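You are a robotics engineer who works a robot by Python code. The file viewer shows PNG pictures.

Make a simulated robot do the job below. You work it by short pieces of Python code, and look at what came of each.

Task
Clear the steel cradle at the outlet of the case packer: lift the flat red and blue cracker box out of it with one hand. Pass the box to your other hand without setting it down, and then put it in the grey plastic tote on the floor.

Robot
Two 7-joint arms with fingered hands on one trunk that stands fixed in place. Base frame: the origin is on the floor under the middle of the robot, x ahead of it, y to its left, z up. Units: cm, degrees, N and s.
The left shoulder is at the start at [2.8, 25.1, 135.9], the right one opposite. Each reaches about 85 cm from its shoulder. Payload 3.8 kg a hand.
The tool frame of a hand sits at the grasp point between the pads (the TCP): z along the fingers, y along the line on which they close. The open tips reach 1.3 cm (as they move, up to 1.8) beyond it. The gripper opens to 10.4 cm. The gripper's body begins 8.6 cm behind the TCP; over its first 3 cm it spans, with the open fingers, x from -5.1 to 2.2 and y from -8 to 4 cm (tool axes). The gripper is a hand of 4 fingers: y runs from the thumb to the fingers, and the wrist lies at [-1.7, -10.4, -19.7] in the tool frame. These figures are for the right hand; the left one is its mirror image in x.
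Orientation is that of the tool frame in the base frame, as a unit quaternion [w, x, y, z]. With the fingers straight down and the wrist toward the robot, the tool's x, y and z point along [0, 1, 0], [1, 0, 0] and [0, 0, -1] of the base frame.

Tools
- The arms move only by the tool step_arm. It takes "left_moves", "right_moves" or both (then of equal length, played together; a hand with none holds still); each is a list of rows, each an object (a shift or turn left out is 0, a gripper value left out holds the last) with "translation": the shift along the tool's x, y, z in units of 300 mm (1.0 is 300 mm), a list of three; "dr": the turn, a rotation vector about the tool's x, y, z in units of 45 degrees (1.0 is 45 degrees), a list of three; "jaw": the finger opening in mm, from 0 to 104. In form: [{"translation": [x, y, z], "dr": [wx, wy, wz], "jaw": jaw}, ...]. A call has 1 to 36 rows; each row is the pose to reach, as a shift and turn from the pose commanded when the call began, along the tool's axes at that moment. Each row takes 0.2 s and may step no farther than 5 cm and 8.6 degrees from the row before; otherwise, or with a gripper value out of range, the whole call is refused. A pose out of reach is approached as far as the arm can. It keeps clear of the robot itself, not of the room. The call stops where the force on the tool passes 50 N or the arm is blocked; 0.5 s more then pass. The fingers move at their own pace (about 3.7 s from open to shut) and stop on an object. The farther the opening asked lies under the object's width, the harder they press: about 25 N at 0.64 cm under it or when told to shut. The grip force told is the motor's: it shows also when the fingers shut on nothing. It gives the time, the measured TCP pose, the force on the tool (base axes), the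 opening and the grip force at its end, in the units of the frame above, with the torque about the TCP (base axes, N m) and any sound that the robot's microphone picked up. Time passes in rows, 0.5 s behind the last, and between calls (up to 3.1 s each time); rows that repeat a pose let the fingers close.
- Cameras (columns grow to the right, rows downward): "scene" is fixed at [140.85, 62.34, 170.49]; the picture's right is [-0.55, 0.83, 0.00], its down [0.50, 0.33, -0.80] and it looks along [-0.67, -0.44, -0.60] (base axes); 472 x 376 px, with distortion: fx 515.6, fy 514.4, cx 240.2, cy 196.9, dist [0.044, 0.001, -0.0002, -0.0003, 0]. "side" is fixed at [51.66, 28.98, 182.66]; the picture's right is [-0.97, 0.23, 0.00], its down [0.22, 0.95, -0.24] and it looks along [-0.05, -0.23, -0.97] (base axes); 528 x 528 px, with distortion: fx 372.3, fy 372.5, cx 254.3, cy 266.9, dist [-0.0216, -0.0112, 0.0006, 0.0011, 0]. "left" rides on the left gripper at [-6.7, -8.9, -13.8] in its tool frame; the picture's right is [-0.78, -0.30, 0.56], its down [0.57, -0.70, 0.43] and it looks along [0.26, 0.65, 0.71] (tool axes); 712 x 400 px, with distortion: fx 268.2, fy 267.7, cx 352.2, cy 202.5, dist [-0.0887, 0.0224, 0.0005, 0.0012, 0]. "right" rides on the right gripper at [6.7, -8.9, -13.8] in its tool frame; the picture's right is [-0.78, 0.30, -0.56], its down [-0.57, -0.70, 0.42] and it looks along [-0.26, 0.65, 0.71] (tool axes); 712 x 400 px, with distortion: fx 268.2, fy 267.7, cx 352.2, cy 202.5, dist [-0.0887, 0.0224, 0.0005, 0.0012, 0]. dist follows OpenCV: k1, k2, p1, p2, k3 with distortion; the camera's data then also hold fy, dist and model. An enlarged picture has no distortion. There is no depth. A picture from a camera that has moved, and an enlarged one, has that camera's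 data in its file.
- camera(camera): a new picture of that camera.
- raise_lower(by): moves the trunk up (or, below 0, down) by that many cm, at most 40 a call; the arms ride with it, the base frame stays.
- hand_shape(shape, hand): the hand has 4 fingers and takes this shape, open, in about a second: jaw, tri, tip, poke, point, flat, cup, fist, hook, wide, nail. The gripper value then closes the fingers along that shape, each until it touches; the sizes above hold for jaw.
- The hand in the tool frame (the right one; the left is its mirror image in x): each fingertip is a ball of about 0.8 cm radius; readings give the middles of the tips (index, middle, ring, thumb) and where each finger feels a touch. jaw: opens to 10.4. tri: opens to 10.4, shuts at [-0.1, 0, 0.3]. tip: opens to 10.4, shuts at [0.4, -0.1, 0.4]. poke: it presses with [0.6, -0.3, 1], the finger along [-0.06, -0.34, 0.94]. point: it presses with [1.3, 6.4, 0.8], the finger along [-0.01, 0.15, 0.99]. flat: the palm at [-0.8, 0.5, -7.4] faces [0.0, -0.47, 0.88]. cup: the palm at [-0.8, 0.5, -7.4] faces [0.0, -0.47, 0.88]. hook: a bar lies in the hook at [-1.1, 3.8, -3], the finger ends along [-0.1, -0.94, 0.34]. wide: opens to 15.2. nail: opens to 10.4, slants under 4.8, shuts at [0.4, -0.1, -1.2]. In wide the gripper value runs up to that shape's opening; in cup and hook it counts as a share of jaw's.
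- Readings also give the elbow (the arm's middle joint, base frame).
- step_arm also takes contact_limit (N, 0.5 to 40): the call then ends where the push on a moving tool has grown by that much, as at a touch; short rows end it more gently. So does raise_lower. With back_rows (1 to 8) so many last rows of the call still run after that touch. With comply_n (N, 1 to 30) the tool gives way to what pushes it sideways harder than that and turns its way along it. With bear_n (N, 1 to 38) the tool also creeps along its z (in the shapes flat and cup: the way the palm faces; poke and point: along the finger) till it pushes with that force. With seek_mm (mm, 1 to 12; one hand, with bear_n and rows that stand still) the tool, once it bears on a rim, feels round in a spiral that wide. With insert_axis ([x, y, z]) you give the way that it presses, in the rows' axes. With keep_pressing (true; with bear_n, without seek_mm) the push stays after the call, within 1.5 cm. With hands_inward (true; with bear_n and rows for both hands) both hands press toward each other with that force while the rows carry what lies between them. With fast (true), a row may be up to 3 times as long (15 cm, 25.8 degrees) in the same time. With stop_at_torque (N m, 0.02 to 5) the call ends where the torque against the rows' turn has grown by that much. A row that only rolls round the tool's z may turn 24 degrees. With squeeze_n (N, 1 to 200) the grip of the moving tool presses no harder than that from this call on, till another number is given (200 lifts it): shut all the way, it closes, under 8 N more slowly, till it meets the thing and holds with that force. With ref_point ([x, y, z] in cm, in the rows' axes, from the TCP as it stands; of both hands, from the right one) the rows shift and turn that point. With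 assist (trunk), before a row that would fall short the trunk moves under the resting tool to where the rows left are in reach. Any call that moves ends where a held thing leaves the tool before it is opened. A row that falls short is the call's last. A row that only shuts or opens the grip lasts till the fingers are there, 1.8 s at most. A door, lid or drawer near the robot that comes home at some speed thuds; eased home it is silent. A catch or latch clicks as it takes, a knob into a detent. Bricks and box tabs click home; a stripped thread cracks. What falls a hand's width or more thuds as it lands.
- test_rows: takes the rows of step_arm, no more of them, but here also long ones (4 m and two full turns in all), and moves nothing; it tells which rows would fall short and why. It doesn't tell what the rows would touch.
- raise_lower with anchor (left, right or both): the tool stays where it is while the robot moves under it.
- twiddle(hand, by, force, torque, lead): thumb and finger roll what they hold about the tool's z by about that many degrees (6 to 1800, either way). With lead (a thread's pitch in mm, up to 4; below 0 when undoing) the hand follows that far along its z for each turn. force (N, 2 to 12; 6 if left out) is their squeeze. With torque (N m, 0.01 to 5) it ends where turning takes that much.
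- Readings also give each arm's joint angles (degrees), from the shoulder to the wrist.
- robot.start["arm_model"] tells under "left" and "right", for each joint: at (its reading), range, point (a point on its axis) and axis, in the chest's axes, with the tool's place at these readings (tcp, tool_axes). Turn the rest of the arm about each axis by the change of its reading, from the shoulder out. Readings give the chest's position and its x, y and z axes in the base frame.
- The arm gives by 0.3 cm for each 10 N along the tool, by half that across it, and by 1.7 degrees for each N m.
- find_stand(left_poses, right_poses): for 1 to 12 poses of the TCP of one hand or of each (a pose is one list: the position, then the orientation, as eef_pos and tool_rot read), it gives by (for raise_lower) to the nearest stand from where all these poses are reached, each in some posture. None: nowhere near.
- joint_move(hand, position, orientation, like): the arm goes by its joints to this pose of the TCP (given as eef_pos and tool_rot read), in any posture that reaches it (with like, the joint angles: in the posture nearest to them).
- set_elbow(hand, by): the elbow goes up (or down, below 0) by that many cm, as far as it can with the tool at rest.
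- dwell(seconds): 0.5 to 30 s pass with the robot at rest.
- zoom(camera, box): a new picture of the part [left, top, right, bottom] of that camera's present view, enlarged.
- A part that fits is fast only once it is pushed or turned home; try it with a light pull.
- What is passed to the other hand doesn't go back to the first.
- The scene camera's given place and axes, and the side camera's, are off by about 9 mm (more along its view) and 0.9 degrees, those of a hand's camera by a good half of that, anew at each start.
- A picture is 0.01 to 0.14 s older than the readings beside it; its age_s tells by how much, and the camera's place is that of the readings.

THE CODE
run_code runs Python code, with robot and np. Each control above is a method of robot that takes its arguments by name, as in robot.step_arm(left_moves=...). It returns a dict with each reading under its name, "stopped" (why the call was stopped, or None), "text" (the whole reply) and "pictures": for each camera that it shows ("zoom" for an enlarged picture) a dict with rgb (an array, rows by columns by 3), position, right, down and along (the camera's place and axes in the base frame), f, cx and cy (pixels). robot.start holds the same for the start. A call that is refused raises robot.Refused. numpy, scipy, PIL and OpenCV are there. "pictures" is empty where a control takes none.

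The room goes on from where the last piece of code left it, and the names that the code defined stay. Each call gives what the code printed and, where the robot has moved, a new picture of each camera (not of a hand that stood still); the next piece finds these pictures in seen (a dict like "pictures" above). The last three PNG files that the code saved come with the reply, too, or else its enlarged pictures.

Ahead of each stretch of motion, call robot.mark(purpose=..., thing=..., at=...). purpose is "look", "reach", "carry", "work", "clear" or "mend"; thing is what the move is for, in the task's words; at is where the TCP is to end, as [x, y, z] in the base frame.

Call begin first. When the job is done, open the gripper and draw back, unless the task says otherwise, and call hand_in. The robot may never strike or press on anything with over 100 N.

Request:
begin()

```text
The code runs in /workdir/runs/start0.
t: 0.0
left_eef_pos: [42.53, 52.31, 110.05]
left_tool_rot: [-0.001, 0.707, 0.707, -0.001]
left_wrist_force: [0.0, -0.2, 0.0]
left_wrist_torque: [0.0, 0.0, -0.03]
left_finger_gap: 10.38
left_finger_force: 0.1
left_shape: jaw
left_fingertips: [[-1.23, 5.87, 0.33], [1.07, 5.97, 0.41], [3.52, 5.95, -0.03], [0.01, -6.04, 0.13]]
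left_joint angles: [-20.6, 128.1, -25.2, 107.9, -13.5, 0.7, 137.4]
left_elbow: [12.42, 51.22, 152.37]
right_eef_pos: [51.92, -29.41, 122.17]
right_tool_rot: [-0.001, 0.707, 0.708, -0.001]
right_wrist_force: [-0.1, 0.5, 0.6]
right_wrist_torque: [0.04, 0.01, 0.01]
right_finger_gap: 10.35
right_finger_force: 0.1
right_shape: jaw
right_fingertips: [[1.16, 5.94, 0.29], [-1.11, 5.97, 0.37], [-3.5, 5.86, -0.11], [-0.02, -5.97, 0.11]]
right_joint angles: [71.5, 57.3, -53.8, 112.7, -120.7, 87.0, -133.4]
right_elbow: [21.61, -50.97, 131.05]
trunk travel left (down, up): [-50.9, 24.7]
chest position: [1.13, 0.13, 135.89]
chest axes: [[0.9997, 0.0, -0.0233], [0.0, 1.0, -0.0004], [0.0233, 0.0004, 0.9997]]
at 0 s; pictures: scene, right, left, side
```

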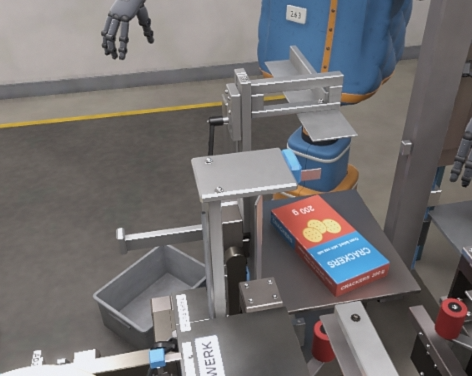

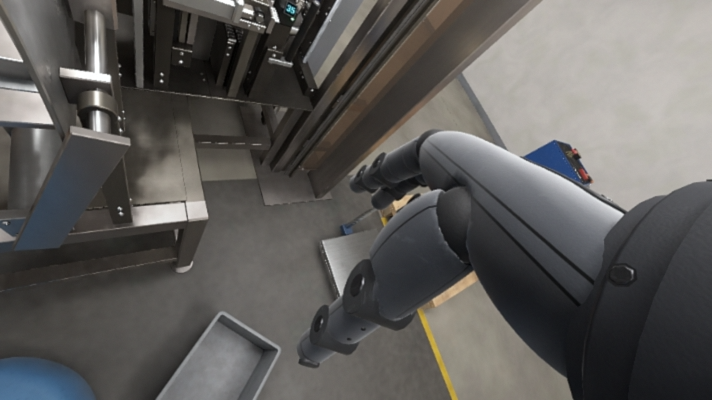

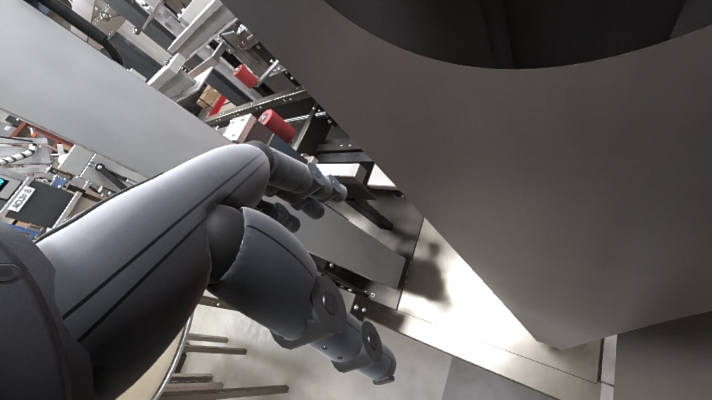

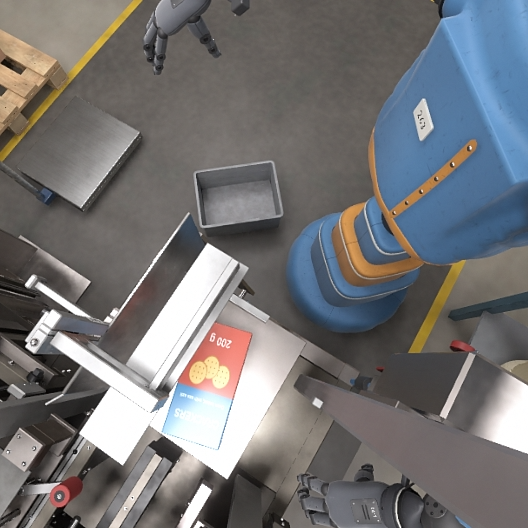

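```python
import json
from PIL import Image
s=robot.start
print(s.keys())
print(s['arm_model'])
for k,p in s['pictures'].items():
    print(k,{a:(b if a!='rgb' else b.shape) for a,b in p.items()})
z=robot.zoom(camera='side',box=[60,200,360,500])
z2=robot.zoom(camera='scene',box=[180,60,472,350])
for k,p in z['pictures'].items():
    print(k,{a:(b if a!='rgb' else b.shape) for a,b in p.items()})
```

```text
dict_keys(['stopped', 'text', 't', 'left_eef_pos', 'left_tool_rot', 'left_wrist_force', 'left_wrist_torque', 'left_finger_gap', 'left_finger_force', 'left_shape', 'left_fingertips', 'left_joint angles', 'left_elbow', 'right_eef_pos', 'right_tool_rot', 'right_wrist_force', 'right_wrist_torque', 'right_finger_gap', 'right_finger_force', 'right_shape', 'right_fingertips', 'right_joint angles', 'right_elbow', 'trunk travel left (down, up)', 'chest position', 'chest axes', 'pictures', 'arm_model'])
{'left': {'at': [-20.6, 128.05, -25.24, 107.86, -13.53, 0.75, 137.42], 'range': [[-66.0, 170.0], [-23.0, 147.0], [-147.0, 147.0], [2.0, 144.0], [-164.0, 164.0], [-115.0, 115.0], [-172.0, 172.0]], 'point': [[1.66, 18.11, 0.09], [1.66, 25.01, 0.09], [3.74, 32.62, 5.68], [10.77, 51.17, 16.85], [18.02, 53.71, 10.5], [30.75, 53.89, -5.23], [34.17, 53.89, -9.54]], 'axis': [[0.0, -1.0, -0.0004], [0.9369, 0.0002, -0.3496], [-0.2155, -0.7872, -0.5778], [-0.6485, 0.5577, -0.5181], [-0.6288, -0.009, 0.7775], [-0.5302, 0.7364, -0.4203], [-0.6214, -0.0002, 0.7835]], 'slides': [False, False, False, False, False, False, False], 'tcp': [41.68, 52.21, -24.62], 'tool_axes': [[0.0, 1.0, 0.0002], [0.9997, 0.0, 0.0247], [0.0247, 0.0002, -0.9997]]}, 'right': {'at': [71.53, 57.32, -53.83, 112.66, -120.75, 87.04, -133.35], 'range': [[-66.0, 170.0], [-23.0, 147.0], [-147.0, 147.0], [2.0, 144.0], [-164.0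, 164.0], [-115.0, 115.0], [-172.0, 172.0]], 'point': [[1.66, -18.22, 0.07], [1.66, -25.12, 0.07], [6.62, -33.26, -1.58], [20.64, -50.97, -4.39], [28.41, -45.85, -0.79], [39.92, -31.15, 7.01], [43.34, -31.15, 2.7]], 'axis': [[0.0, -1.0, -0.0004], [-0.3145, 0.0004, -0.9493], [0.5126, -0.8416, -0.1702], [-0.2176, -0.3191, 0.9224], [0.569, 0.7263, 0.3855], [-0.5703, 0.6863, -0.4514], [0.6211, 0.0006, -0.7837]], 'slides': [False, False, False, False, False, False, False], 'tcp': [50.84, -29.46, -12.38], 'tool_axes': [[-0.0005, 1.0, 0.0003], [0.9997, 0.0005, 0.0243], [0.0243, 0.0003, -0.9997]]}}
scene {'position': array([140.85,  62.34, 170.49]), 'right': array([-0.5529,  0.8333,  0.    ]), 'down': array([ 0.4996,  0.3315, -0.8003]), 'along': array([-0.6669, -0.4425, -0.5995]), 'f': 515.6, 'cx': 240.2, 'cy': 196.9, 'fy': 514.4, 'dist': array([ 0.044 ,  0.001 , -0.0002, -0.0003,  0.    ]), 'model': 'radial', 'age_s': 0.071, 'rgb': (376, 472, 3)}
right {'position': array([ 43.02, -22.67, 135.83]), 'right': array([ 0.2947, -0.7768,  0.5565]), 'down': array([-0.7031, -0.5706, -0.4242]), 'along': array([ 0.6471, -0.2662, -0.7144]), 'f': 268.2, 'cx': 352.2, 'cy': 202.5, 'fy': 267.7, 'dist': array([-0.0887,  0.0224,  0.0005,  0.0012,  0.    ]), 'model': 'radial', 'age_s': 0.038, 'rgb': (400, 712, 3)}
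left {'position': array([ 33.52,  45.62, 123.76]), 'right': array([-0.2967, -0.7764, -0.556 ]), 'down': array([-0.7031,  0.5716, -0.4229]), 'along': array([ 0.6462,  0.2655, -0.7155]), 'f': 268.2, 'cx': 352.2, 'cy': 202.5, 'fy': 267.7, 'dist': array([-0.0887,  0.0224,  0.0005,  0.0012,  0.    ]), 'model': 'radial', 'age_s': 0.039, 'rgb': (400, 712, 3)}
side {'position': array([ 51.66,  28.98, 182.66]), 'right': array([-0.9738,  0.2273,  0.    ]), 'down': array([ 0.2208,  0.9462, -0.2364]), 'along': array([-0.0537, -0.2303, -0.9716]), 'f': 372.3, 'cx': 254.3, 'cy': 266.9, 'fy': 372.5, 'dist': array([-0.0216, -0.0112,  0.0006,  0.0011,  0.    ]), 'model': 'radial', 'age_s': 0.07, 'rgb': (528, 528, 3)}
zoom {'position': array([ 51.66,  28.98, 182.66]), 'right': array([-0.9738,  0.2273,  0.    ]), 'down': array([ 0.2208,  0.9462, -0.2364]), 'along': array([-0.0537, -0.2303, -0.9716]), 'f': 643.7, 'cx': 343.3, 'cy': 116.8, 'age_s': 0.07, 'rgb': (528, 528, 3)}
at 0 s; pictures: 002_zoom.png, 003_zoom.png
```

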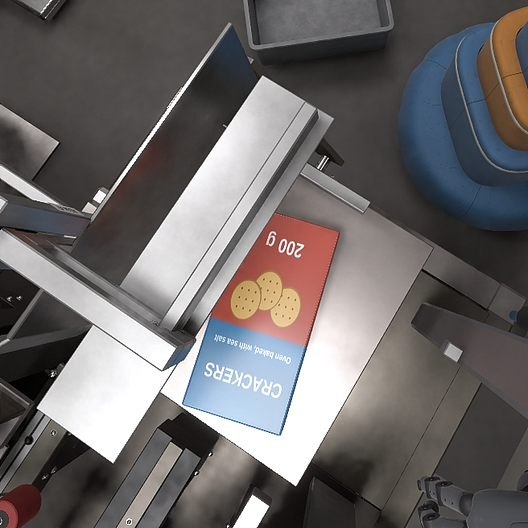

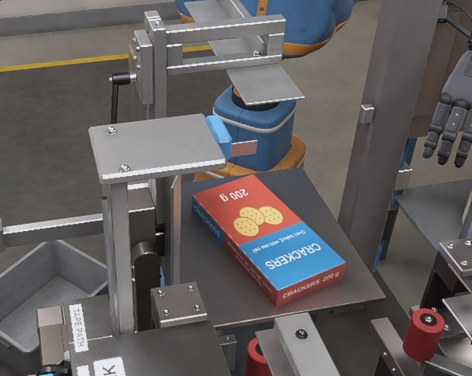

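```python
import cv2
from scipy.spatial.transform import Rotation as Rot
def ray(p,u,v):
    if p.get('dist') is not None:
        K=np.array([[p['f'],0,p['cx']],[0,p.get('fy',p['f']),p['cy']],[0,0,1]])
        x,y=cv2.undistortPoints(np.array([[[u,v]]],float),K,np.array(p['dist'],float))[0,0]
    else:
        x,y=(u-p['cx'])/p['f'],(v-p['cy'])/p['f']
    d=np.array(p['right'])*x+np.array(p['down'])*y+np.array(p['along'])
    return np.array(p['position'],float),d/np.linalg.norm(d)
def tri(*obs):
    A=np.zeros((3,3));b=np.zeros(3);rs=[]
    for p,u,v in obs:
        o,d=ray(p,u,v);M=np.eye(3)-np.outer(d,d);A+=M;b+=M@o;rs.append((o,M))
    X=np.linalg.solve(A,b)
    return X.round(2),[round(float(np.linalg.norm(M@(X-o))),2) for o,M in rs]
def proj(p,X):
    X=np.atleast_2d(np.array(X,float))-np.array(p['position'])
    c=np.stack([X@np.array(p['right']),X@np.array(p['down']),X@np.array(p['along'])],1)
    K=np.array([[p['f'],0,p['cx']],[0,p.get('fy',p['f']),p['cy']],[0,0,1]])
    d=np.array(p['dist'],float) if p.get('dist') is not None else np.zeros(5)
    return cv2.projectPoints(c,np.zeros(3),np.zeros(3),K,d)[0][:,0]
def onz(p,u,v,z):
    o,d=ray(p,u,v);return (o+d*(z-o[2])/d[2]).round(2)
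def zm(cam,box,name,scale=2):
    p=robot.zoom(camera=cam,box=box)['pictures']['zoom']
    im=Image.fromarray(p['rgb']);im=im.resize((im.width*scale,im.height*scale),Image.LANCZOS);im.save(name)
    q=dict(p);q['f']=p['f']*scale;q['cx']=(p['cx']+.5)*scale-.5;q['cy']=(p['cy']+.5)*scale-.5;q['rgb']=np.array(im)
    return q
A=zm('side',[140,300,320,480],'a.png')
B=zm('scene',[250,170,430,313],'b.png')
```

```text
at 0 s; pictures: a.png, b.png
```

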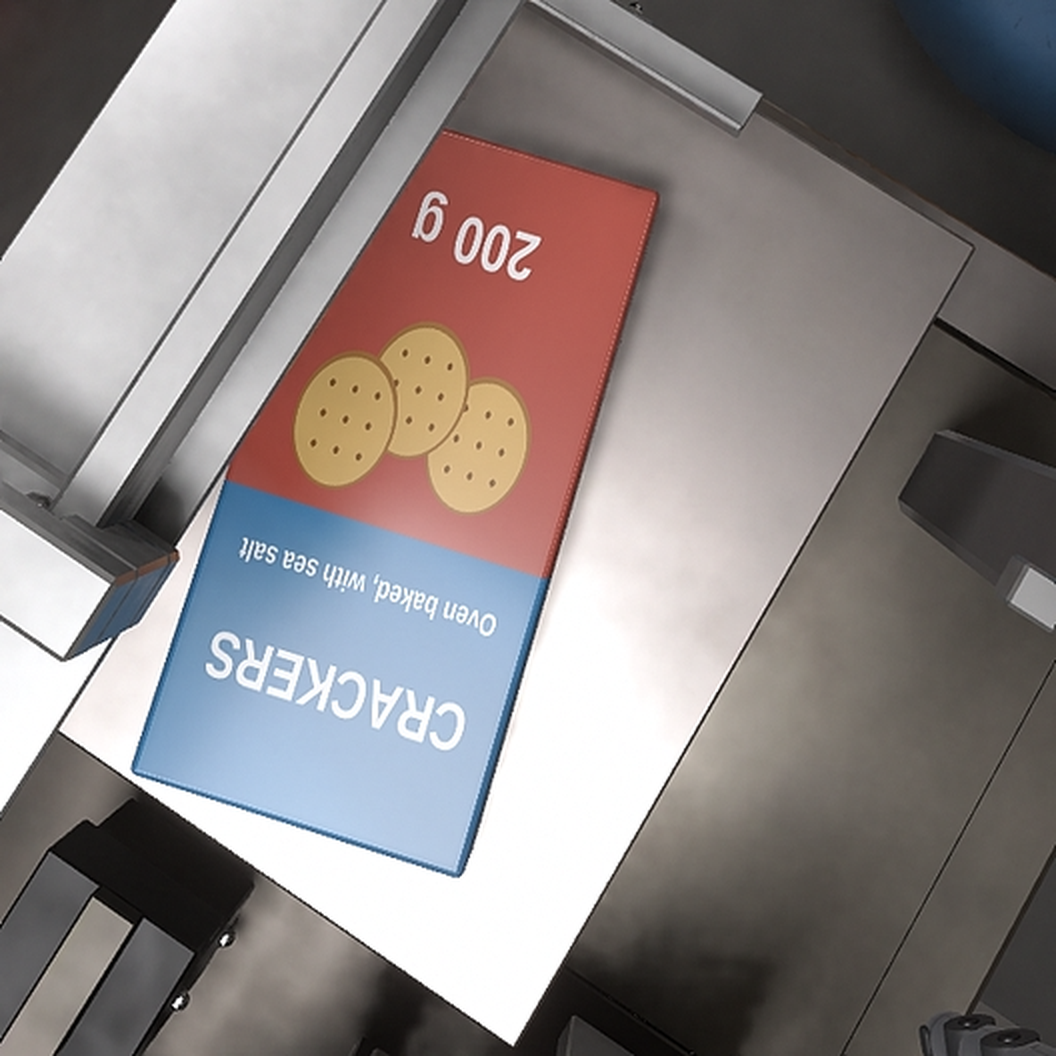

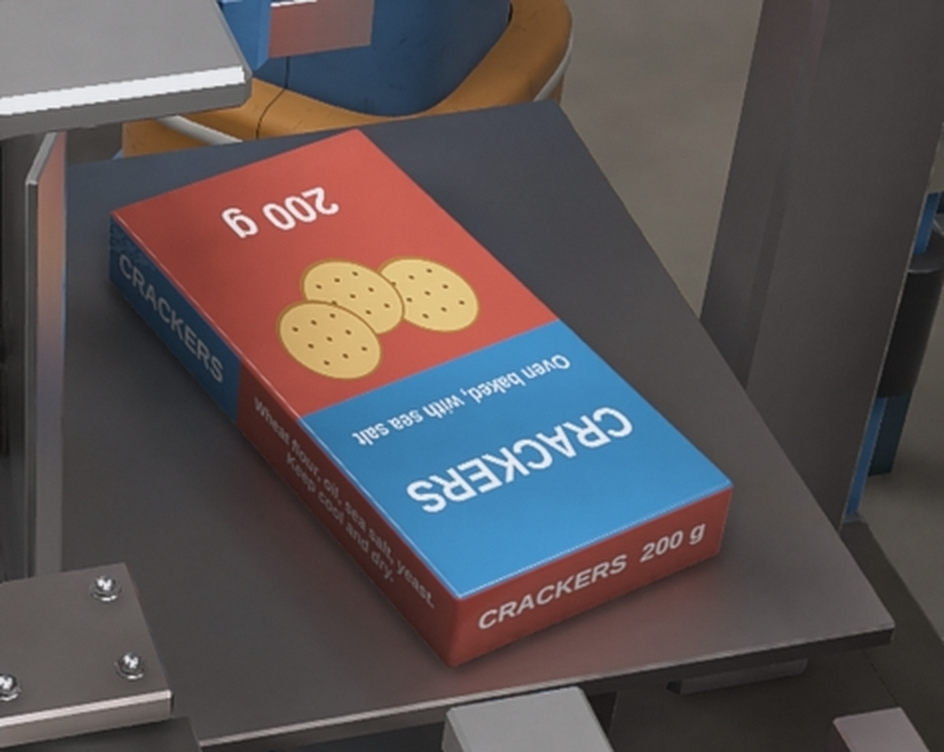

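```python
pts={'red_L':((659,191),(357,129)),'blue_L':((462,877),(731,484)),'blue_R':((132,771),(458,598)),'mid_L':((550,578),(558,320)),'mid_R':((226,481),(301,417)),
'plate_near_L':((973,246),(556,99)),'plate_far_L':((514,1046),(893,626)),'plate_far_R':((59,733),(201,742))}
P={}
for k,(a,b) in pts.items():
    P[k],e=tri((A,*a),(B,*b));print(k,P[k],e)
n=np.linalg.norm
print(n(P['red_L']-P['blue_L']),n(P['blue_L']-P['blue_R']),n(P['mid_L']-P['mid_R']))
A2=zm('side',[20,190,280,450],'a.png')
B2=zm('scene',[180,30,400,205],'b.png')
```

```text
red_L [50.88 23.93 99.19] [0.22, 0.22]
blue_L [63.16 45.77 99.09] [0.2, 0.2]
blue_R [74.03 39.66 98.95] [0.2, 0.2]
mid_L [57.96 36.59 99.13] [0.15, 0.15]
mid_R [68.88 30.59 99.19] [0.22, 0.22]
plate_near_L [39.21 28.7  95.68] [0.31, 0.31]
plate_far_L [62.98 52.6  95.27] [0.28, 0.28]
plate_far_R [79.3  35.74 93.13] [2.71, 2.71]
25.055817687714764 12.470308737156437 12.45993579437711
at 0 s; pictures: a.png, b.png
```

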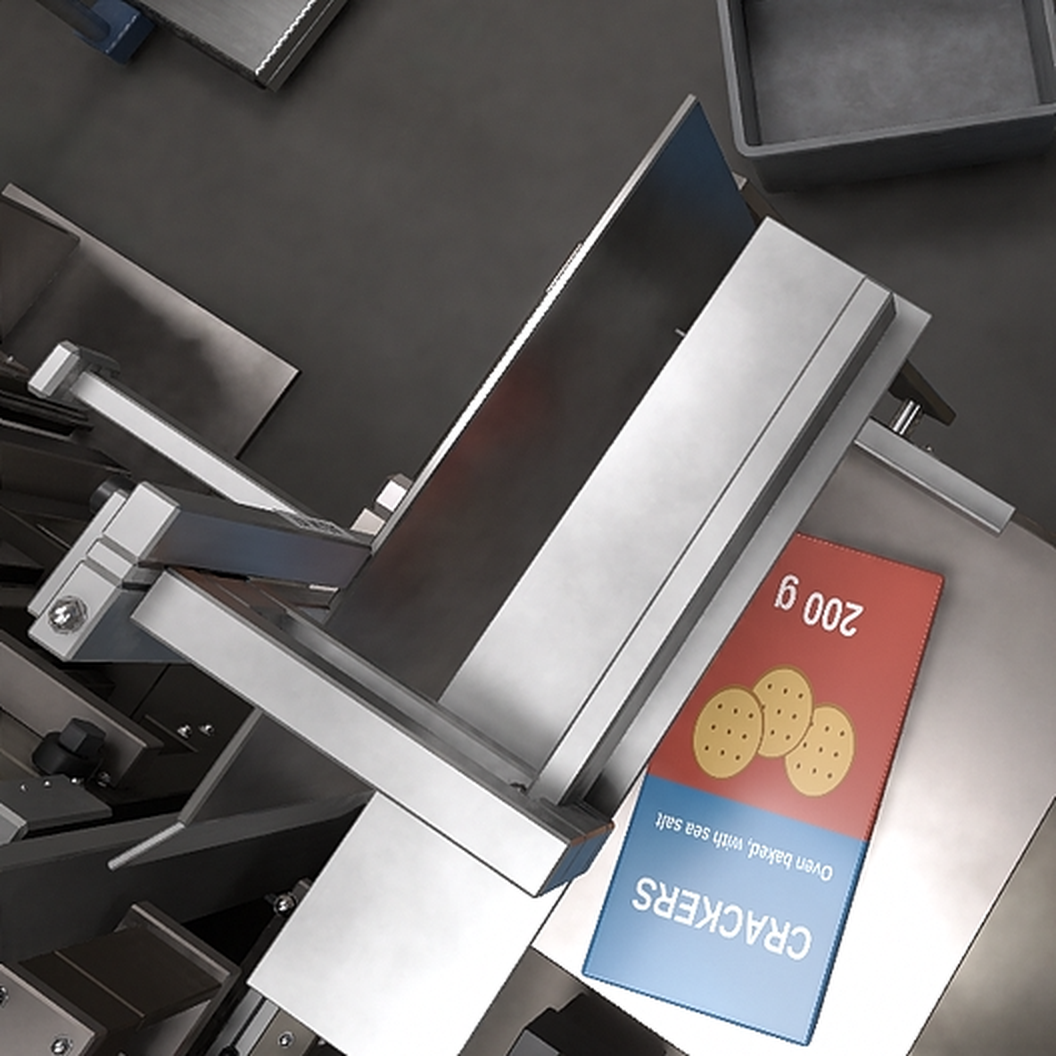

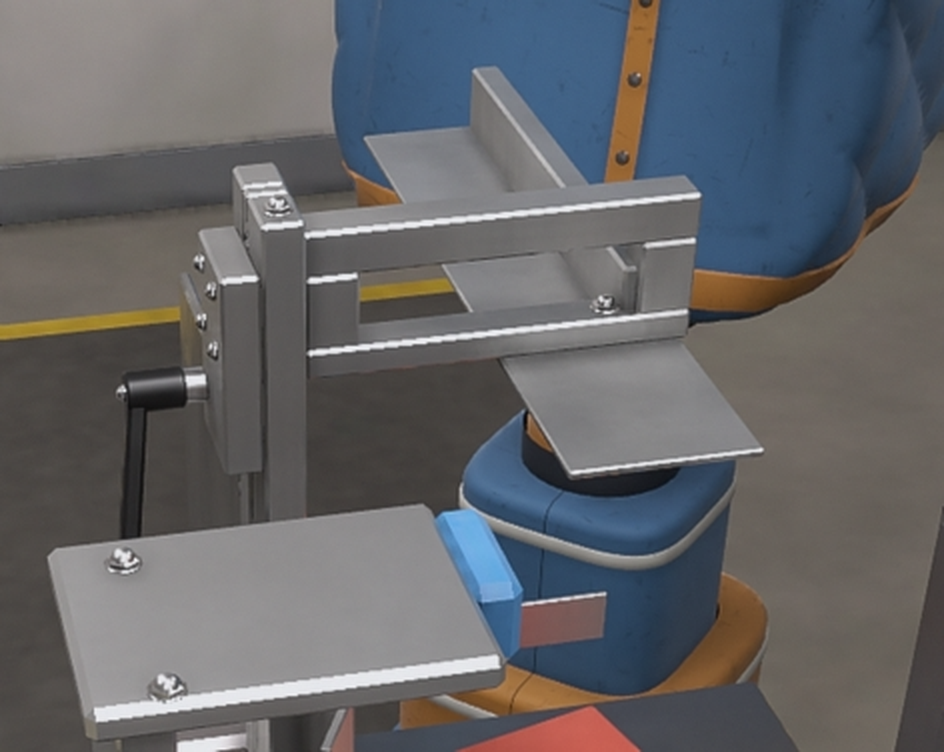

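```python
pts={'guide_near_R':((767,217),(364,137)),'guide_far_R':((248,983),(571,473)),'rib_near_top_R':((866,278),(473,69)),'rib_near_top_L':((893,295),(497,67)),
'beam_top_L_far':((539,895),(700,195)),'beam_top_L_near':((568,845),(686,176)),'screw':((65,613),(277,204))}
for k,(a,b) in pts.items():
    P[k],e=tri((A2,*a),(B2,*b));print(k,P[k],e)
zg=P['guide_near_R'][2]
print('guide near L',onz(A2,931,317,zg),'far L',onz(B2,763,451,zg))
print('red_R', onz(B,112,213,99.1))
print('bottom blue_R ray', [onz(B,453,668,z) for z in (95,95.5,96)])
print('plate', onz(A,59,733,95.4), onz(B,201,742,95.4), onz(B,68,163,95.4))
A3=zm('side',[170,130,310,270],'a.png')
B3=zm('scene',[70,220,250,363],'b.png')
C3=zm('side',[264,264,528,528],'c.png')
```

```text
guide_near_R [ 54.73  11.2  129.68] [0.08, 0.08]
guide_far_R [ 76.78  33.37 129.52] [0.03, 0.03]
rib_near_top_R [ 51.64  15.18 132.82] [0.11, 0.11]
rib_near_top_L [ 50.86  16.   132.84] [0.11, 0.11]
beam_top_L_far [ 65.16  32.36 135.7 ] [0.07, 0.07]
beam_top_L_near [ 64.04  31.21 135.8 ] [0.02, 0.02]
screw [ 77.4   21.11 137.07] [0.08, 0.08]
guide near L [ 49.59  16.42 129.68] far L [ 71.76  38.58 129.68]
red_R [61.83 18.14 99.1 ]
bottom blue_R ray [array([73.59, 39.96, 95.  ]), array([74.04, 40.11, 95.5 ]), array([74.48, 40.26, 96.  ])]
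plate [77.51 37.97 95.4 ] [82.11 34.09 95.4 ] [55.68 12.29 95.4 ]
at 0 s; pictures: a.png, b.png, c.png
```

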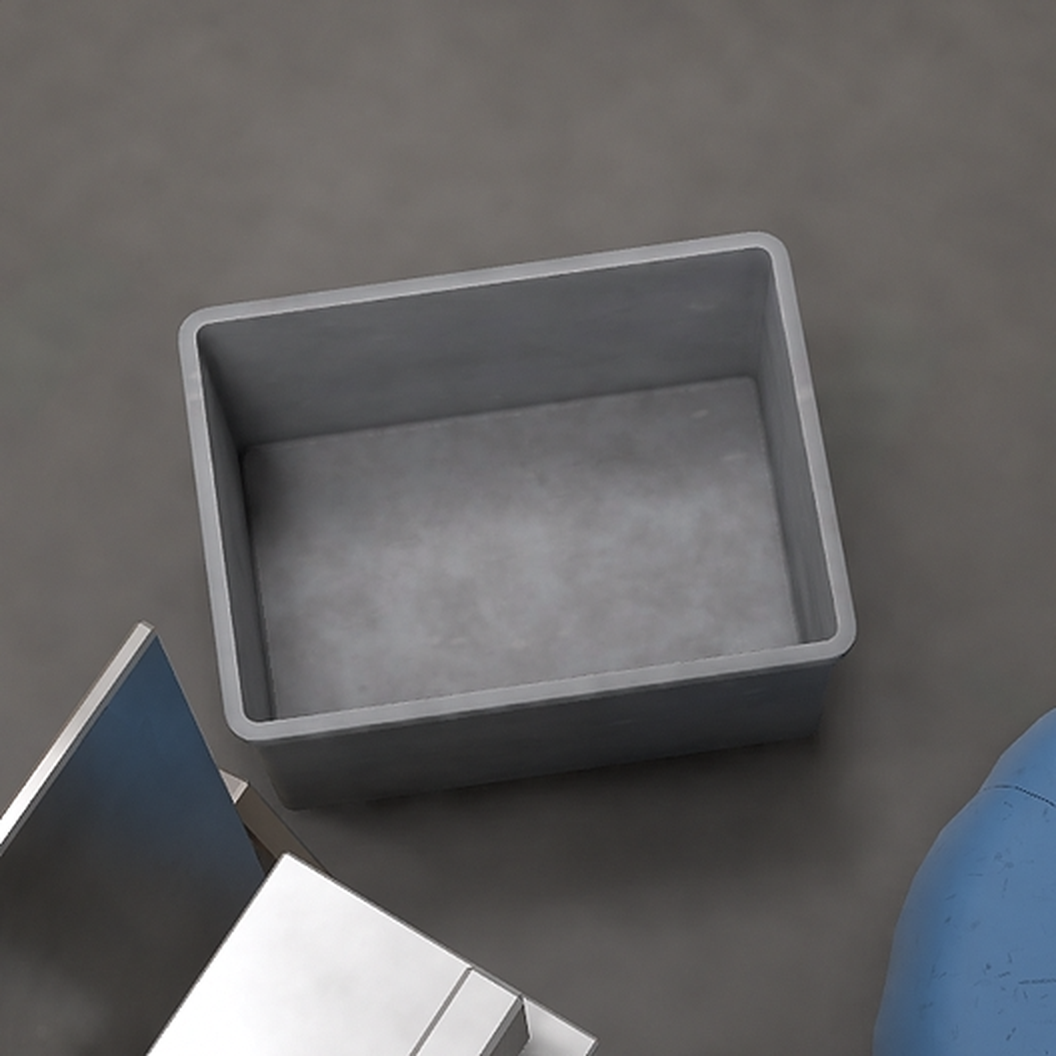

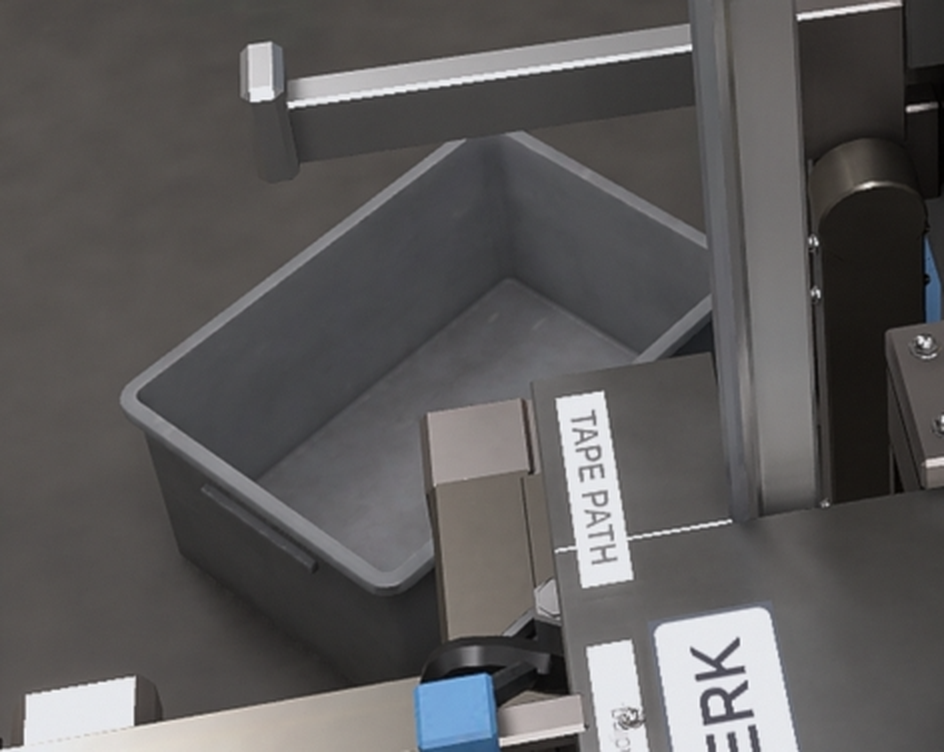

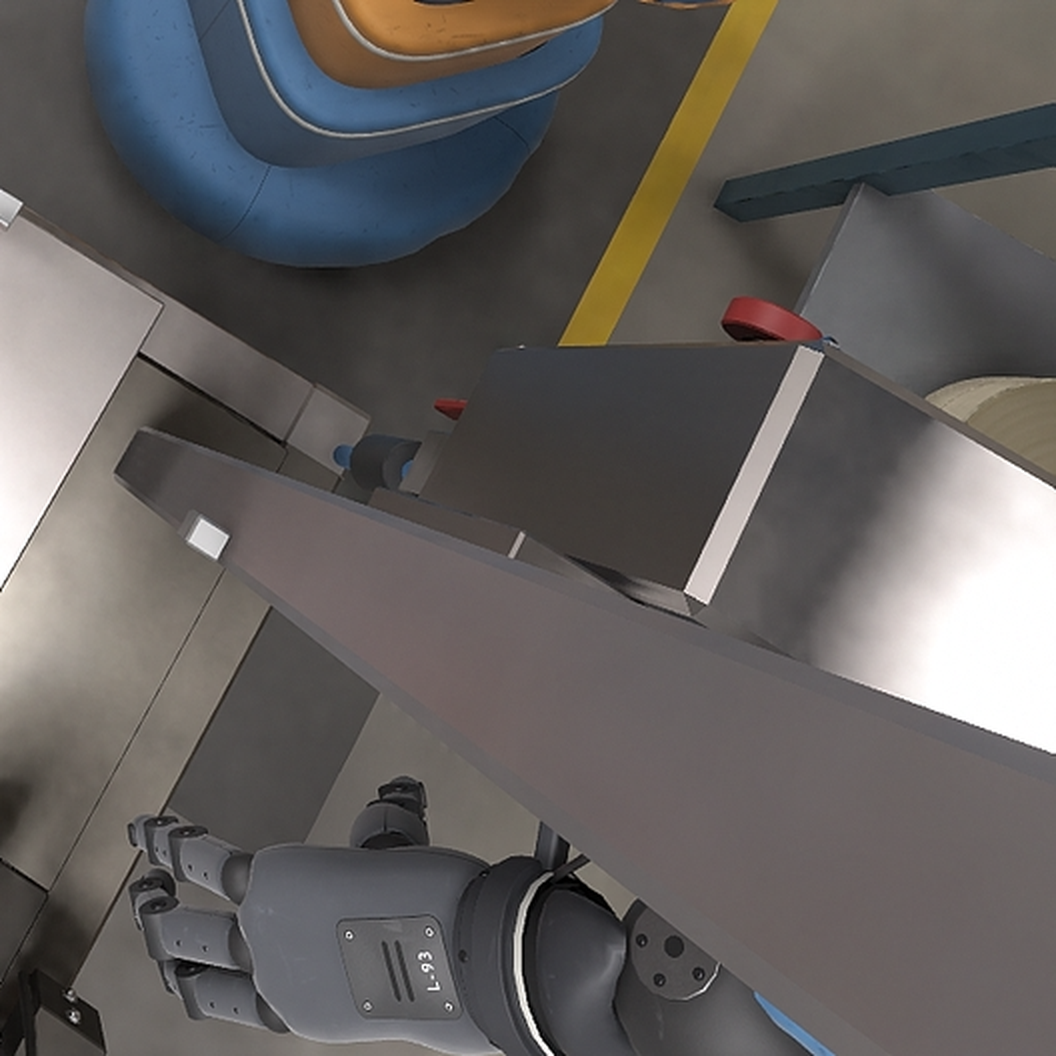

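```python
pts={'tote_far_R':((186,318),(122,400)),'tote_far_L':((236,735),(388,594)),'tote_floor_near_R':((756,376),(510,280))}
for k,(a,b) in pts.items():
    P[k],e=tri((A3,*a),(B3,*b));print(k,P[k],e)
B4=zm('scene',[272,0,472,160],'b.png')
B5=zm('scene',[272,140,472,300],'c.png')
im=Image.fromarray(s['pictures']['left']['rgb']);im.resize((1424,800),Image.LANCZOS).save('a.png')
```

```text
tote_far_R [ 59.59 -59.49  22.69] [0.86, 0.86]
tote_far_L [ 61.93 -31.76  22.51] [0.84, 0.84]
tote_floor_near_R [ 23.13 -55.4    6.47] [0.83, 0.83]
at 0 s; pictures: b.png, c.png, a.png
```

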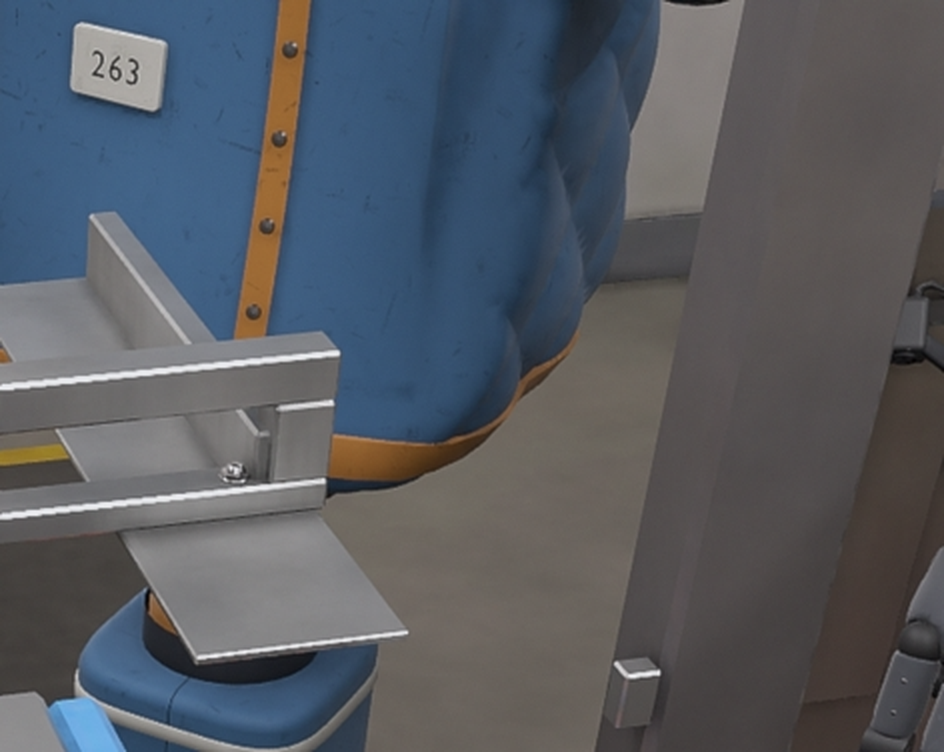

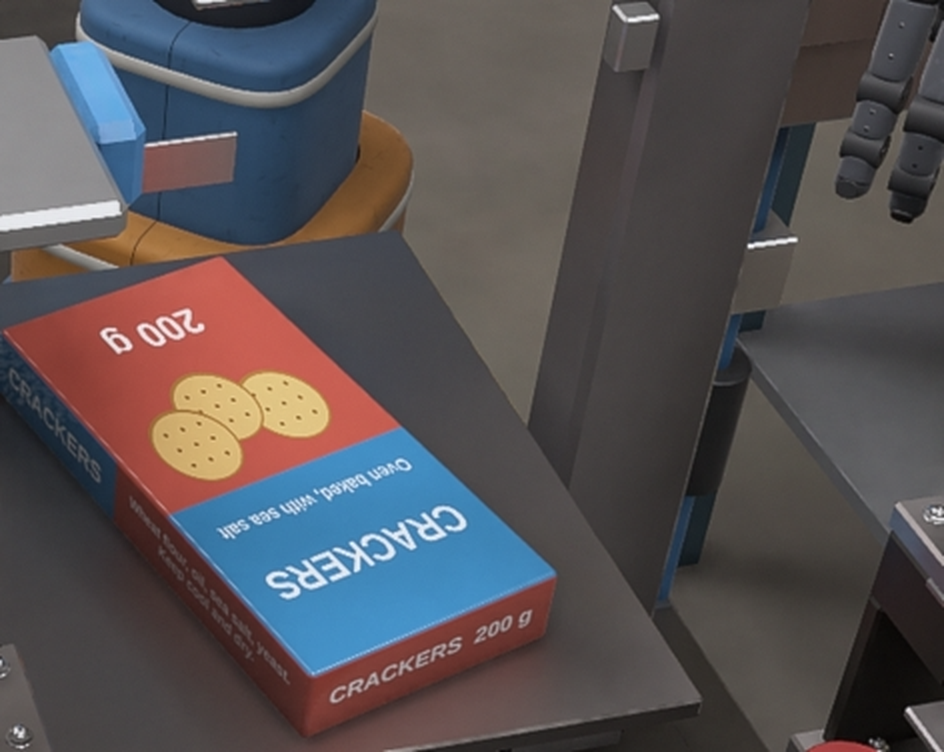

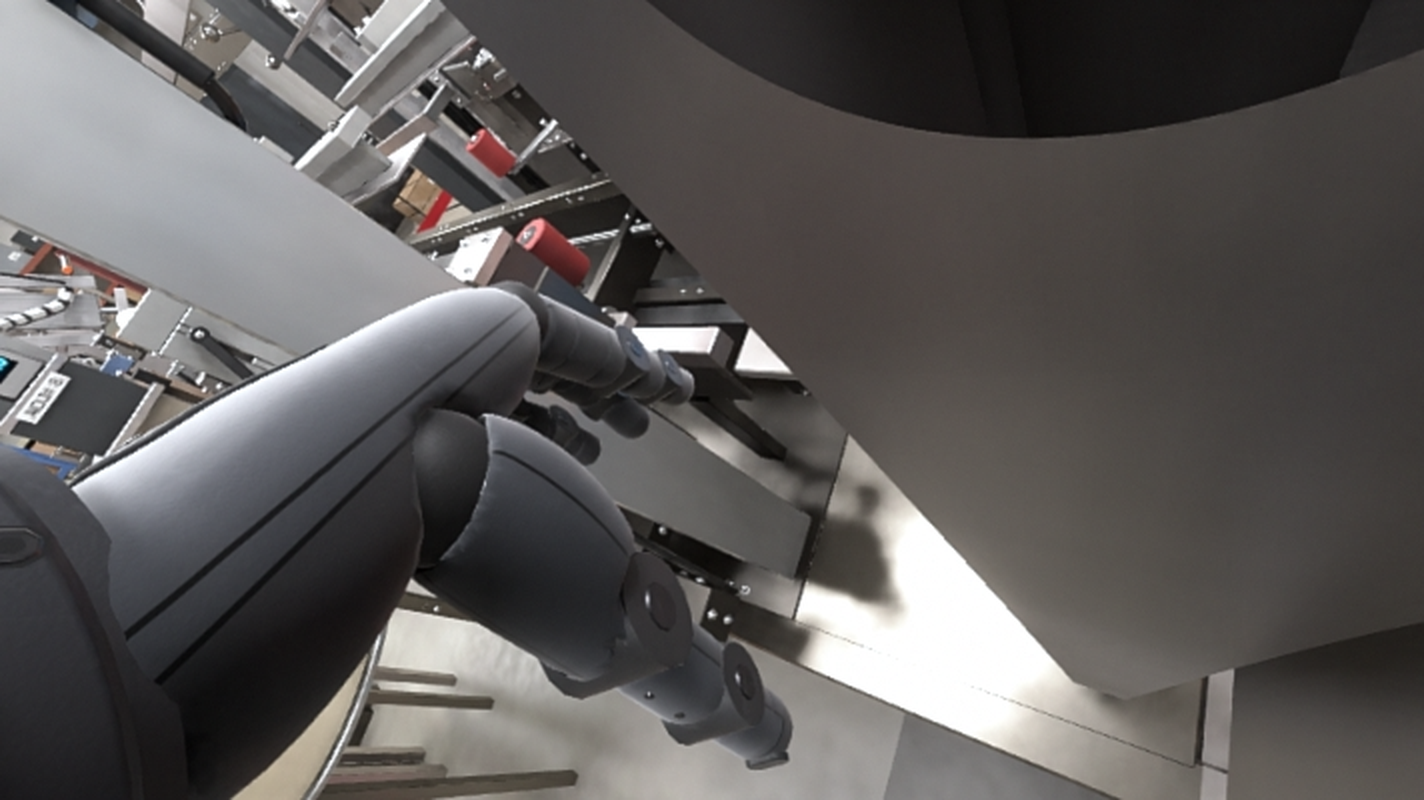

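```python
print('block',tri((C3,207,538),(B4,637,668)))
def az(p,u,v):
    o,d=ray(p,u,v);return np.degrees(np.arctan2(d[1],d[0])).round(2)
print('side: post edges az')
for uv in [(143,428),(700,625),(1056,757),(1056,780),(115,475),(500,767),(880,1056),(920,1056)]:
    print(uv,az(C3,*uv),[onz(C3,*uv,z)[:2] for z in (30,40,50,60,100,140,150)])
print('scene')
for uv in [(742,0),(596,750),(775,0),(800,0),(665,700),(690,700),(942,80),(790,750)]:
    print(uv,az(B4,*uv))
L0=s['pictures']['left']
print('left cam',L0['position'])
for uv in [(440,0),(750,330),(1070,682),(1125,698),(1230,668),(1424,620)]:
    print(uv,az(L0,uv[0]/2,uv[1]/2),[onz(L0,uv[0]/2,uv[1]/2,z)[:2] for z in (30,40,50,60)])
print('ctrl box')
for uv in [(497,350),(420,495),(800,347),(824,350),(686,592),(706,605),(1056,490),(770,320),(450,405),(515,545),(380,460),(342,458)]:
    print(uv,az(C3,*uv),[onz(C3,*uv,z)[:2] for z in (80,90,100,110,120,130,140)])
print([ (uv,az(B5,*uv)) for uv in [(785,124),(850,118),(748,243),(797,238)]])
```

```text
block (array([ 42.64,  39.16, 114.09]), [0.2, 0.2])
side: post edges az
(143, 428) 147.35 [array([35.27, 39.48]), array([36.34, 38.79]), array([37.42, 38.11]), array([38.49, 37.42]), array([42.78, 34.67]), array([47.08, 31.91]), array([48.15, 31.23])]
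(700, 625) 147.76 [array([-13.66,  70.17]), array([-9.38, 67.47]), array([-5.1 , 64.77]), array([-0.82, 62.08]), array([16.29, 51.28]), array([33.41, 40.49]), array([37.69, 37.79])]
(1056, 757) 147.53 [array([-43.19,  89.34]), array([-36.98,  85.38]), array([-30.76,  81.43]), array([-24.55,  77.47]), array([ 0.3 , 61.66]), array([25.15, 45.85]), array([31.37, 41.89])]
(1056, 780) 146.49 [array([-42.37,  91.23]), array([-36.21,  87.16]), array([-30.05,  83.08]), array([-23.89,  79.  ]), array([ 0.75, 62.69]), array([25.38, 46.38]), array([31.54, 42.3 ])]
(115, 475) 131.08 [array([39.21, 43.27]), array([40.02, 42.33]), array([40.84, 41.4 ]), array([41.65, 40.46]), array([44.92, 36.72]), array([48.18, 32.97]), array([49.  , 32.04])]
(500, 767) 130.64 [array([ 9.66, 77.91]), array([12.41, 74.71]), array([15.16, 71.5 ]), array([17.91, 68.3 ]), array([28.92, 55.47]), array([39.92, 42.65]), array([42.67, 39.45])]
(880, 1056) 130.54 [array([-17.05, 109.31]), array([-12.55, 104.05]), array([-8.05, 98.79]), array([-3.55, 93.52]), array([14.46, 72.48]), array([32.46, 51.43]), array([36.96, 46.17])]
(920, 1056) 131.7 [array([-20.67, 110.15]), array([-15.93, 104.84]), array([-11.19,  99.52]), array([-6.46, 94.2 ]), array([12.5 , 72.93]), array([31.45, 51.66]), array([36.19, 46.35])]
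scene
(742, 0) -165.94
(596, 750) -166.27
(775, 0) -166.61
(800, 0) -167.11
(665, 700) -167.67
(690, 700) -168.27
(942, 80) -170.31
(790, 750) -170.91
left cam [ 33.52  45.62 123.76]
(440, 0) 8.82 [array([1661.18,  298.2 ]), array([1487.58,  271.26]), array([1313.98,  244.32]), array([1140.38,  217.38])]
(750, 330) 9.4 [array([129.44,  61.49]), array([119.21,  59.8 ]), array([108.98,  58.11]), array([98.75, 56.42])]
(1070, 682) 21.66 [array([36.84, 46.94]), array([36.48, 46.8 ]), array([36.13, 46.66]), array([35.78, 46.52])]
(1125, 698) -105.25 [array([32.62, 42.3 ]), array([32.71, 42.66]), array([32.81, 43.01]), array([32.9 , 43.36])]
(1230, 668) -99.44 [array([30.94, 30.07]), array([31.21, 31.73]), array([31.49, 33.39]), array([31.76, 35.04])]
(1424, 620) -98.54 [array([28.44, 11.8 ]), array([28.98, 15.41]), array([29.52, 19.01]), array([30.07, 22.62])]
ctrl box
(497, 350) 168.16 [array([15.33, 36.59]), array([18.87, 35.85]), array([22.41, 35.11]), array([25.94, 34.37]), array([29.48, 33.63]), array([33.02, 32.89]), array([36.56, 32.14])]
(420, 495) 151.12 [array([23.42, 44.56]), array([26.17, 43.04]), array([28.93, 41.52]), array([31.68, 40.  ]), array([34.43, 38.49]), array([37.18, 36.97]), array([39.93, 35.45])]
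(800, 347) 167.89 [array([-5.27, 41.19]), array([ 0.28, 40.  ]), array([ 5.82, 38.81]), array([11.37, 37.62]), array([16.91, 36.43]), array([22.46, 35.24]), array([28.  , 34.05])]
(824, 350) 167.67 [array([-6.82, 41.76]), array([-1.12, 40.52]), array([ 4.57, 39.27]), array([10.27, 38.03]), array([15.97, 36.78]), array([21.66, 35.54]), array([27.36, 34.29])]
(686, 592) 149.71 [array([ 7.94, 54.52]), array([12.2 , 52.03]), array([16.46, 49.54]), array([20.71, 47.05]), array([24.97, 44.57]), array([29.23, 42.08]), array([33.49, 39.59])]
(706, 605) 149.26 [array([ 6.92, 55.59]), array([11.27, 53.  ]), array([15.63, 50.41]), array([19.99, 47.81]), array([24.35, 45.22]), array([28.71, 42.63]), array([33.07, 40.04])]
(1056, 490) 160.39 [array([-18.8 ,  54.08]), array([-11.94,  51.64]), array([-5.07, 49.19]), array([ 1.79, 46.75]), array([ 8.65, 44.3 ]), array([15.52, 41.86]), array([22.38, 39.41])]
(770, 320) 169.79 [array([-3.89, 38.98]), array([ 1.52, 38.01]), array([ 6.93, 37.03]), array([12.34, 36.06]), array([17.75, 35.09]), array([23.17, 34.11]), array([28.58, 33.14])]
(450, 405) 162.01 [array([19.64, 39.38]), array([22.76, 38.37]), array([25.88, 37.35]), array([28.99, 36.34]), array([32.11, 35.33]), array([35.23, 34.31]), array([38.35, 33.3 ])]
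(515, 545) 149.04 [array([18.15, 49.08]), array([21.41, 47.12]), array([24.68, 45.17]), array([27.94, 43.21]), array([31.21, 41.25]), array([34.47, 39.29]), array([37.73, 37.33])]
(380, 460) 154.05 [array([25.4 , 41.76]), array([27.96, 40.51]), array([30.52, 39.27]), array([33.08, 38.02]), array([35.63, 36.78]), array([38.19, 35.53]), array([40.75, 34.29])]
(342, 458) 153.09 [array([27.89, 41.04]), array([30.21, 39.87]), array([32.52, 38.69]), array([34.84, 37.52]), array([37.15, 36.34]), array([39.47, 35.17]), array([41.78, 33.99])]
[((785, 124), np.float64(-171.03)), ((850, 118), np.float64(-172.5)), ((748, 243), np.float64(-170.93)), ((797, 238), np.float64(-172.07))]
at 0 s; pictures: none, as the robot has not moved
```

```python
AM=s['arm_model']
def q2R(q): return Rot.from_quat([q[1],q[2],q[3],q[0]]).as_matrix()
def R2q(R):
    q=Rot.from_matrix(R).as_quat();return [float(q[3]),float(q[0]),float(q[1]),float(q[2])]
def rod(a,t):
    K=np.array([[0,-a[2],a[1]],[a[2],0,-a[0]],[-a[1],a[0],0]]);return np.eye(3)+np.sin(t)*K+(1-np.cos(t))*K@K
def fk(h,q,cp=None,ca=None):
    m=AM[h];cp=np.array(s['chest position'] if cp is None else cp);C=np.array(s['chest axes'] if ca is None else ca).T
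    R=C.copy();t=cp.astype(float).copy();pts=[];axs=[]
    for i in range(7):
        a=np.array(m['axis'][i]);a=a/n(a);p=np.array(m['point'][i])
        pts.append(R@p+t);axs.append(R@a)
        Ri=rod(a,np.radians(q[i]-m['at'][i]))
        t=t+R@(p-Ri@p);R=R@Ri
    return R@np.array(m['tcp'])+t,R@np.array(m['tool_axes']).T,np.array(pts),np.array(axs)
for h in ('left','right'):
    p,R,pts,axs=fk(h,s[h+'_joint angles']);print(p.round(2),s[h+'_eef_pos']);print(R.round(3));print(pts.round(1))
def Ryz(y,z):
    z=np.array(z,float);z/=n(z);y=np.array(y,float);y-=z*(y@z);y/=n(y);return np.stack([np.cross(y,z),y,z],1)
Rd=Ryz([1,0,0],[0,0,-1])
for x in (28,35,42):
  for z_ in (3,8,13,18,25):
    r=robot.find_stand(right_poses=[[x,-44,z_]+R2q(Rd)]);print(x,z_,r['text'])
print([onz(A3,*uv,22) for uv in [(180,312),(783,228),(860,652),(230,745)]])
print([onz(A3,*uv,0.5) for uv in [(243,447),(756,376),(285,810),(820,735)]])
R0=s['pictures']['right']
im=Image.fromarray(R0['rgb']);im.resize((1424,800),Image.LANCZOS).save('a.png')
print('ctrl bottom',[onz(B5,785,124,z) for z in (95,100,105)])
```

```text
[ 42.26  52.3  110.32] [42.53, 52.31, 110.05]
[[ 0.001  1.     0.002]
 [ 1.    -0.001  0.   ]
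 [ 0.     0.002 -1.   ]]
[[  2.8  18.2 135.9]
 [  2.8  25.1 135.9]
 [  5.   32.7 141.5]
 [ 12.3  51.3 152.5]
 [ 19.4  53.8 146. ]
 [ 31.8  54.  129.9]
 [ 35.1  54.  125.6]]
[ 51.65 -29.28 122.34] [51.92, -29.41, 122.17]
[[-0.003  1.     0.001]
 [ 1.     0.003  0.001]
 [ 0.001  0.001 -1.   ]]
[[  2.8 -18.1 135.9]
 [  2.8 -25.  135.9]
 [  7.7 -33.1 134.2]
 [ 21.7 -50.8 131. ]
 [ 29.5 -45.7 134.4]
 [ 41.2 -31.  142. ]
 [ 44.5 -31.  137.6]]
28 3 by: None
28 8 by: None
28 13 by: -50.0
28 18 by: -50.0
28 25 by: -50.0
35 3 by: None
35 8 by: None
35 13 by: -50.0
35 18 by: -50.0
35 25 by: -50.0
42 3 by: None
42 8 by: None
42 13 by: -50.0
42 18 by: -50.0
42 25 by: -50.0
[array([ 60.24, -61.3 ,  22.  ]), array([ 21.76, -58.34,  22.  ]), array([ 24.04, -29.38,  22.  ]), array([ 62.75, -32.25,  22.  ])]
[array([ 59.04, -62.07,   0.5 ]), array([ 22.41, -59.14,   0.5 ]), array([ 61.48, -34.97,   0.5 ]), array([ 24.52, -31.91,   0.5 ])]
ctrl bottom [array([16.63, 42.74, 95.  ]), array([ 24.85,  44.04, 100.  ]), array([ 33.08,  45.34, 105.  ])]
at 0 s; pictures: scene, side, a.png
```

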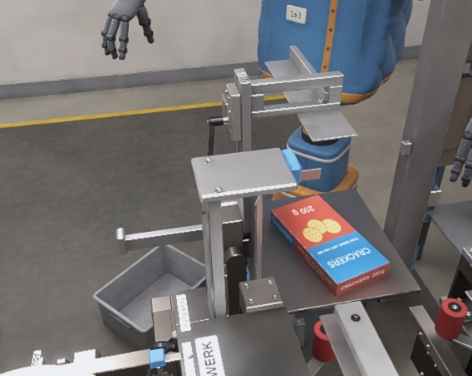

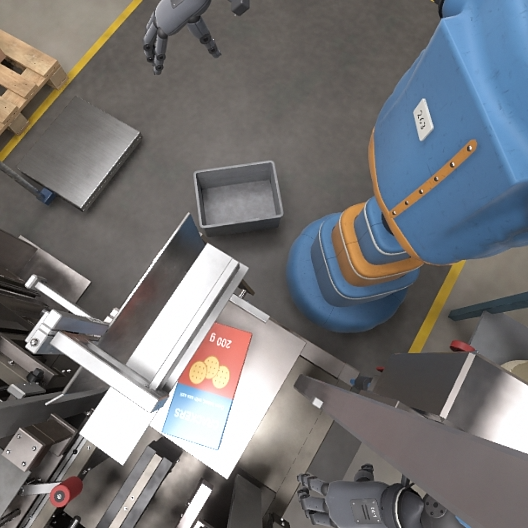

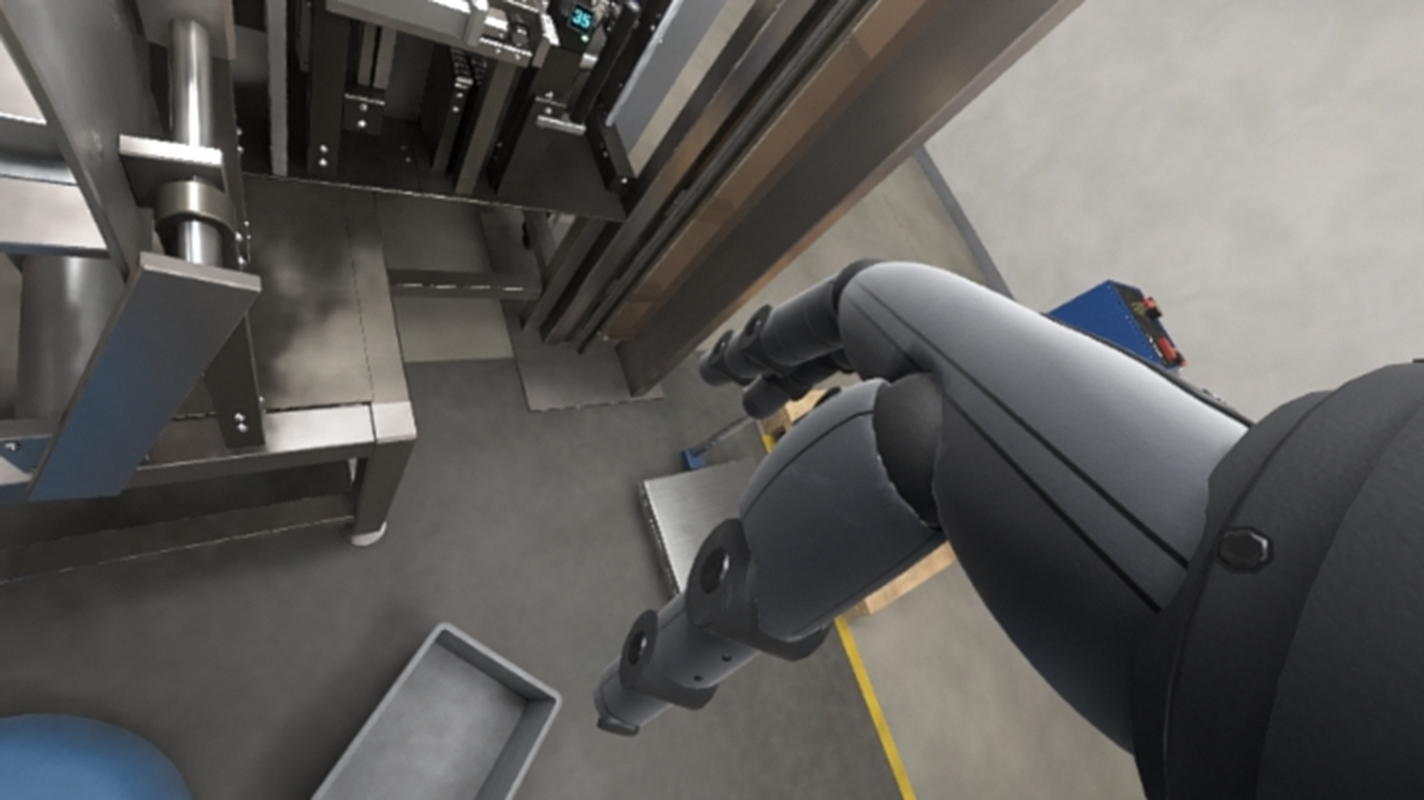

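```python
A5=zm('side',[170,200,310,340],'a.png')
B6=zm('scene',[210,130,340,233],'b.png')
C5=zm('right',[0,0,300,300],'c.png')
print(C5['rgb'].shape)
for x in (-10,0,10,20,30,40,50,60,70):
  lo,hi=0,40
  for _ in range(6):
    m=(lo+hi)/2
    r=robot.find_stand(right_poses=[[x,-44,m]+R2q(Rd)])
    if r['by'] is None: lo=m
    else: hi=m
  print(x,hi)
```

```text
(796, 1424, 3)
-10 26.875
0 18.75
10 13.75
20 11.25
30 10.0
40 11.25
50 14.375
60 19.375
70 27.5
at 0 s; pictures: scene, side, a.png, b.png, c.png
```

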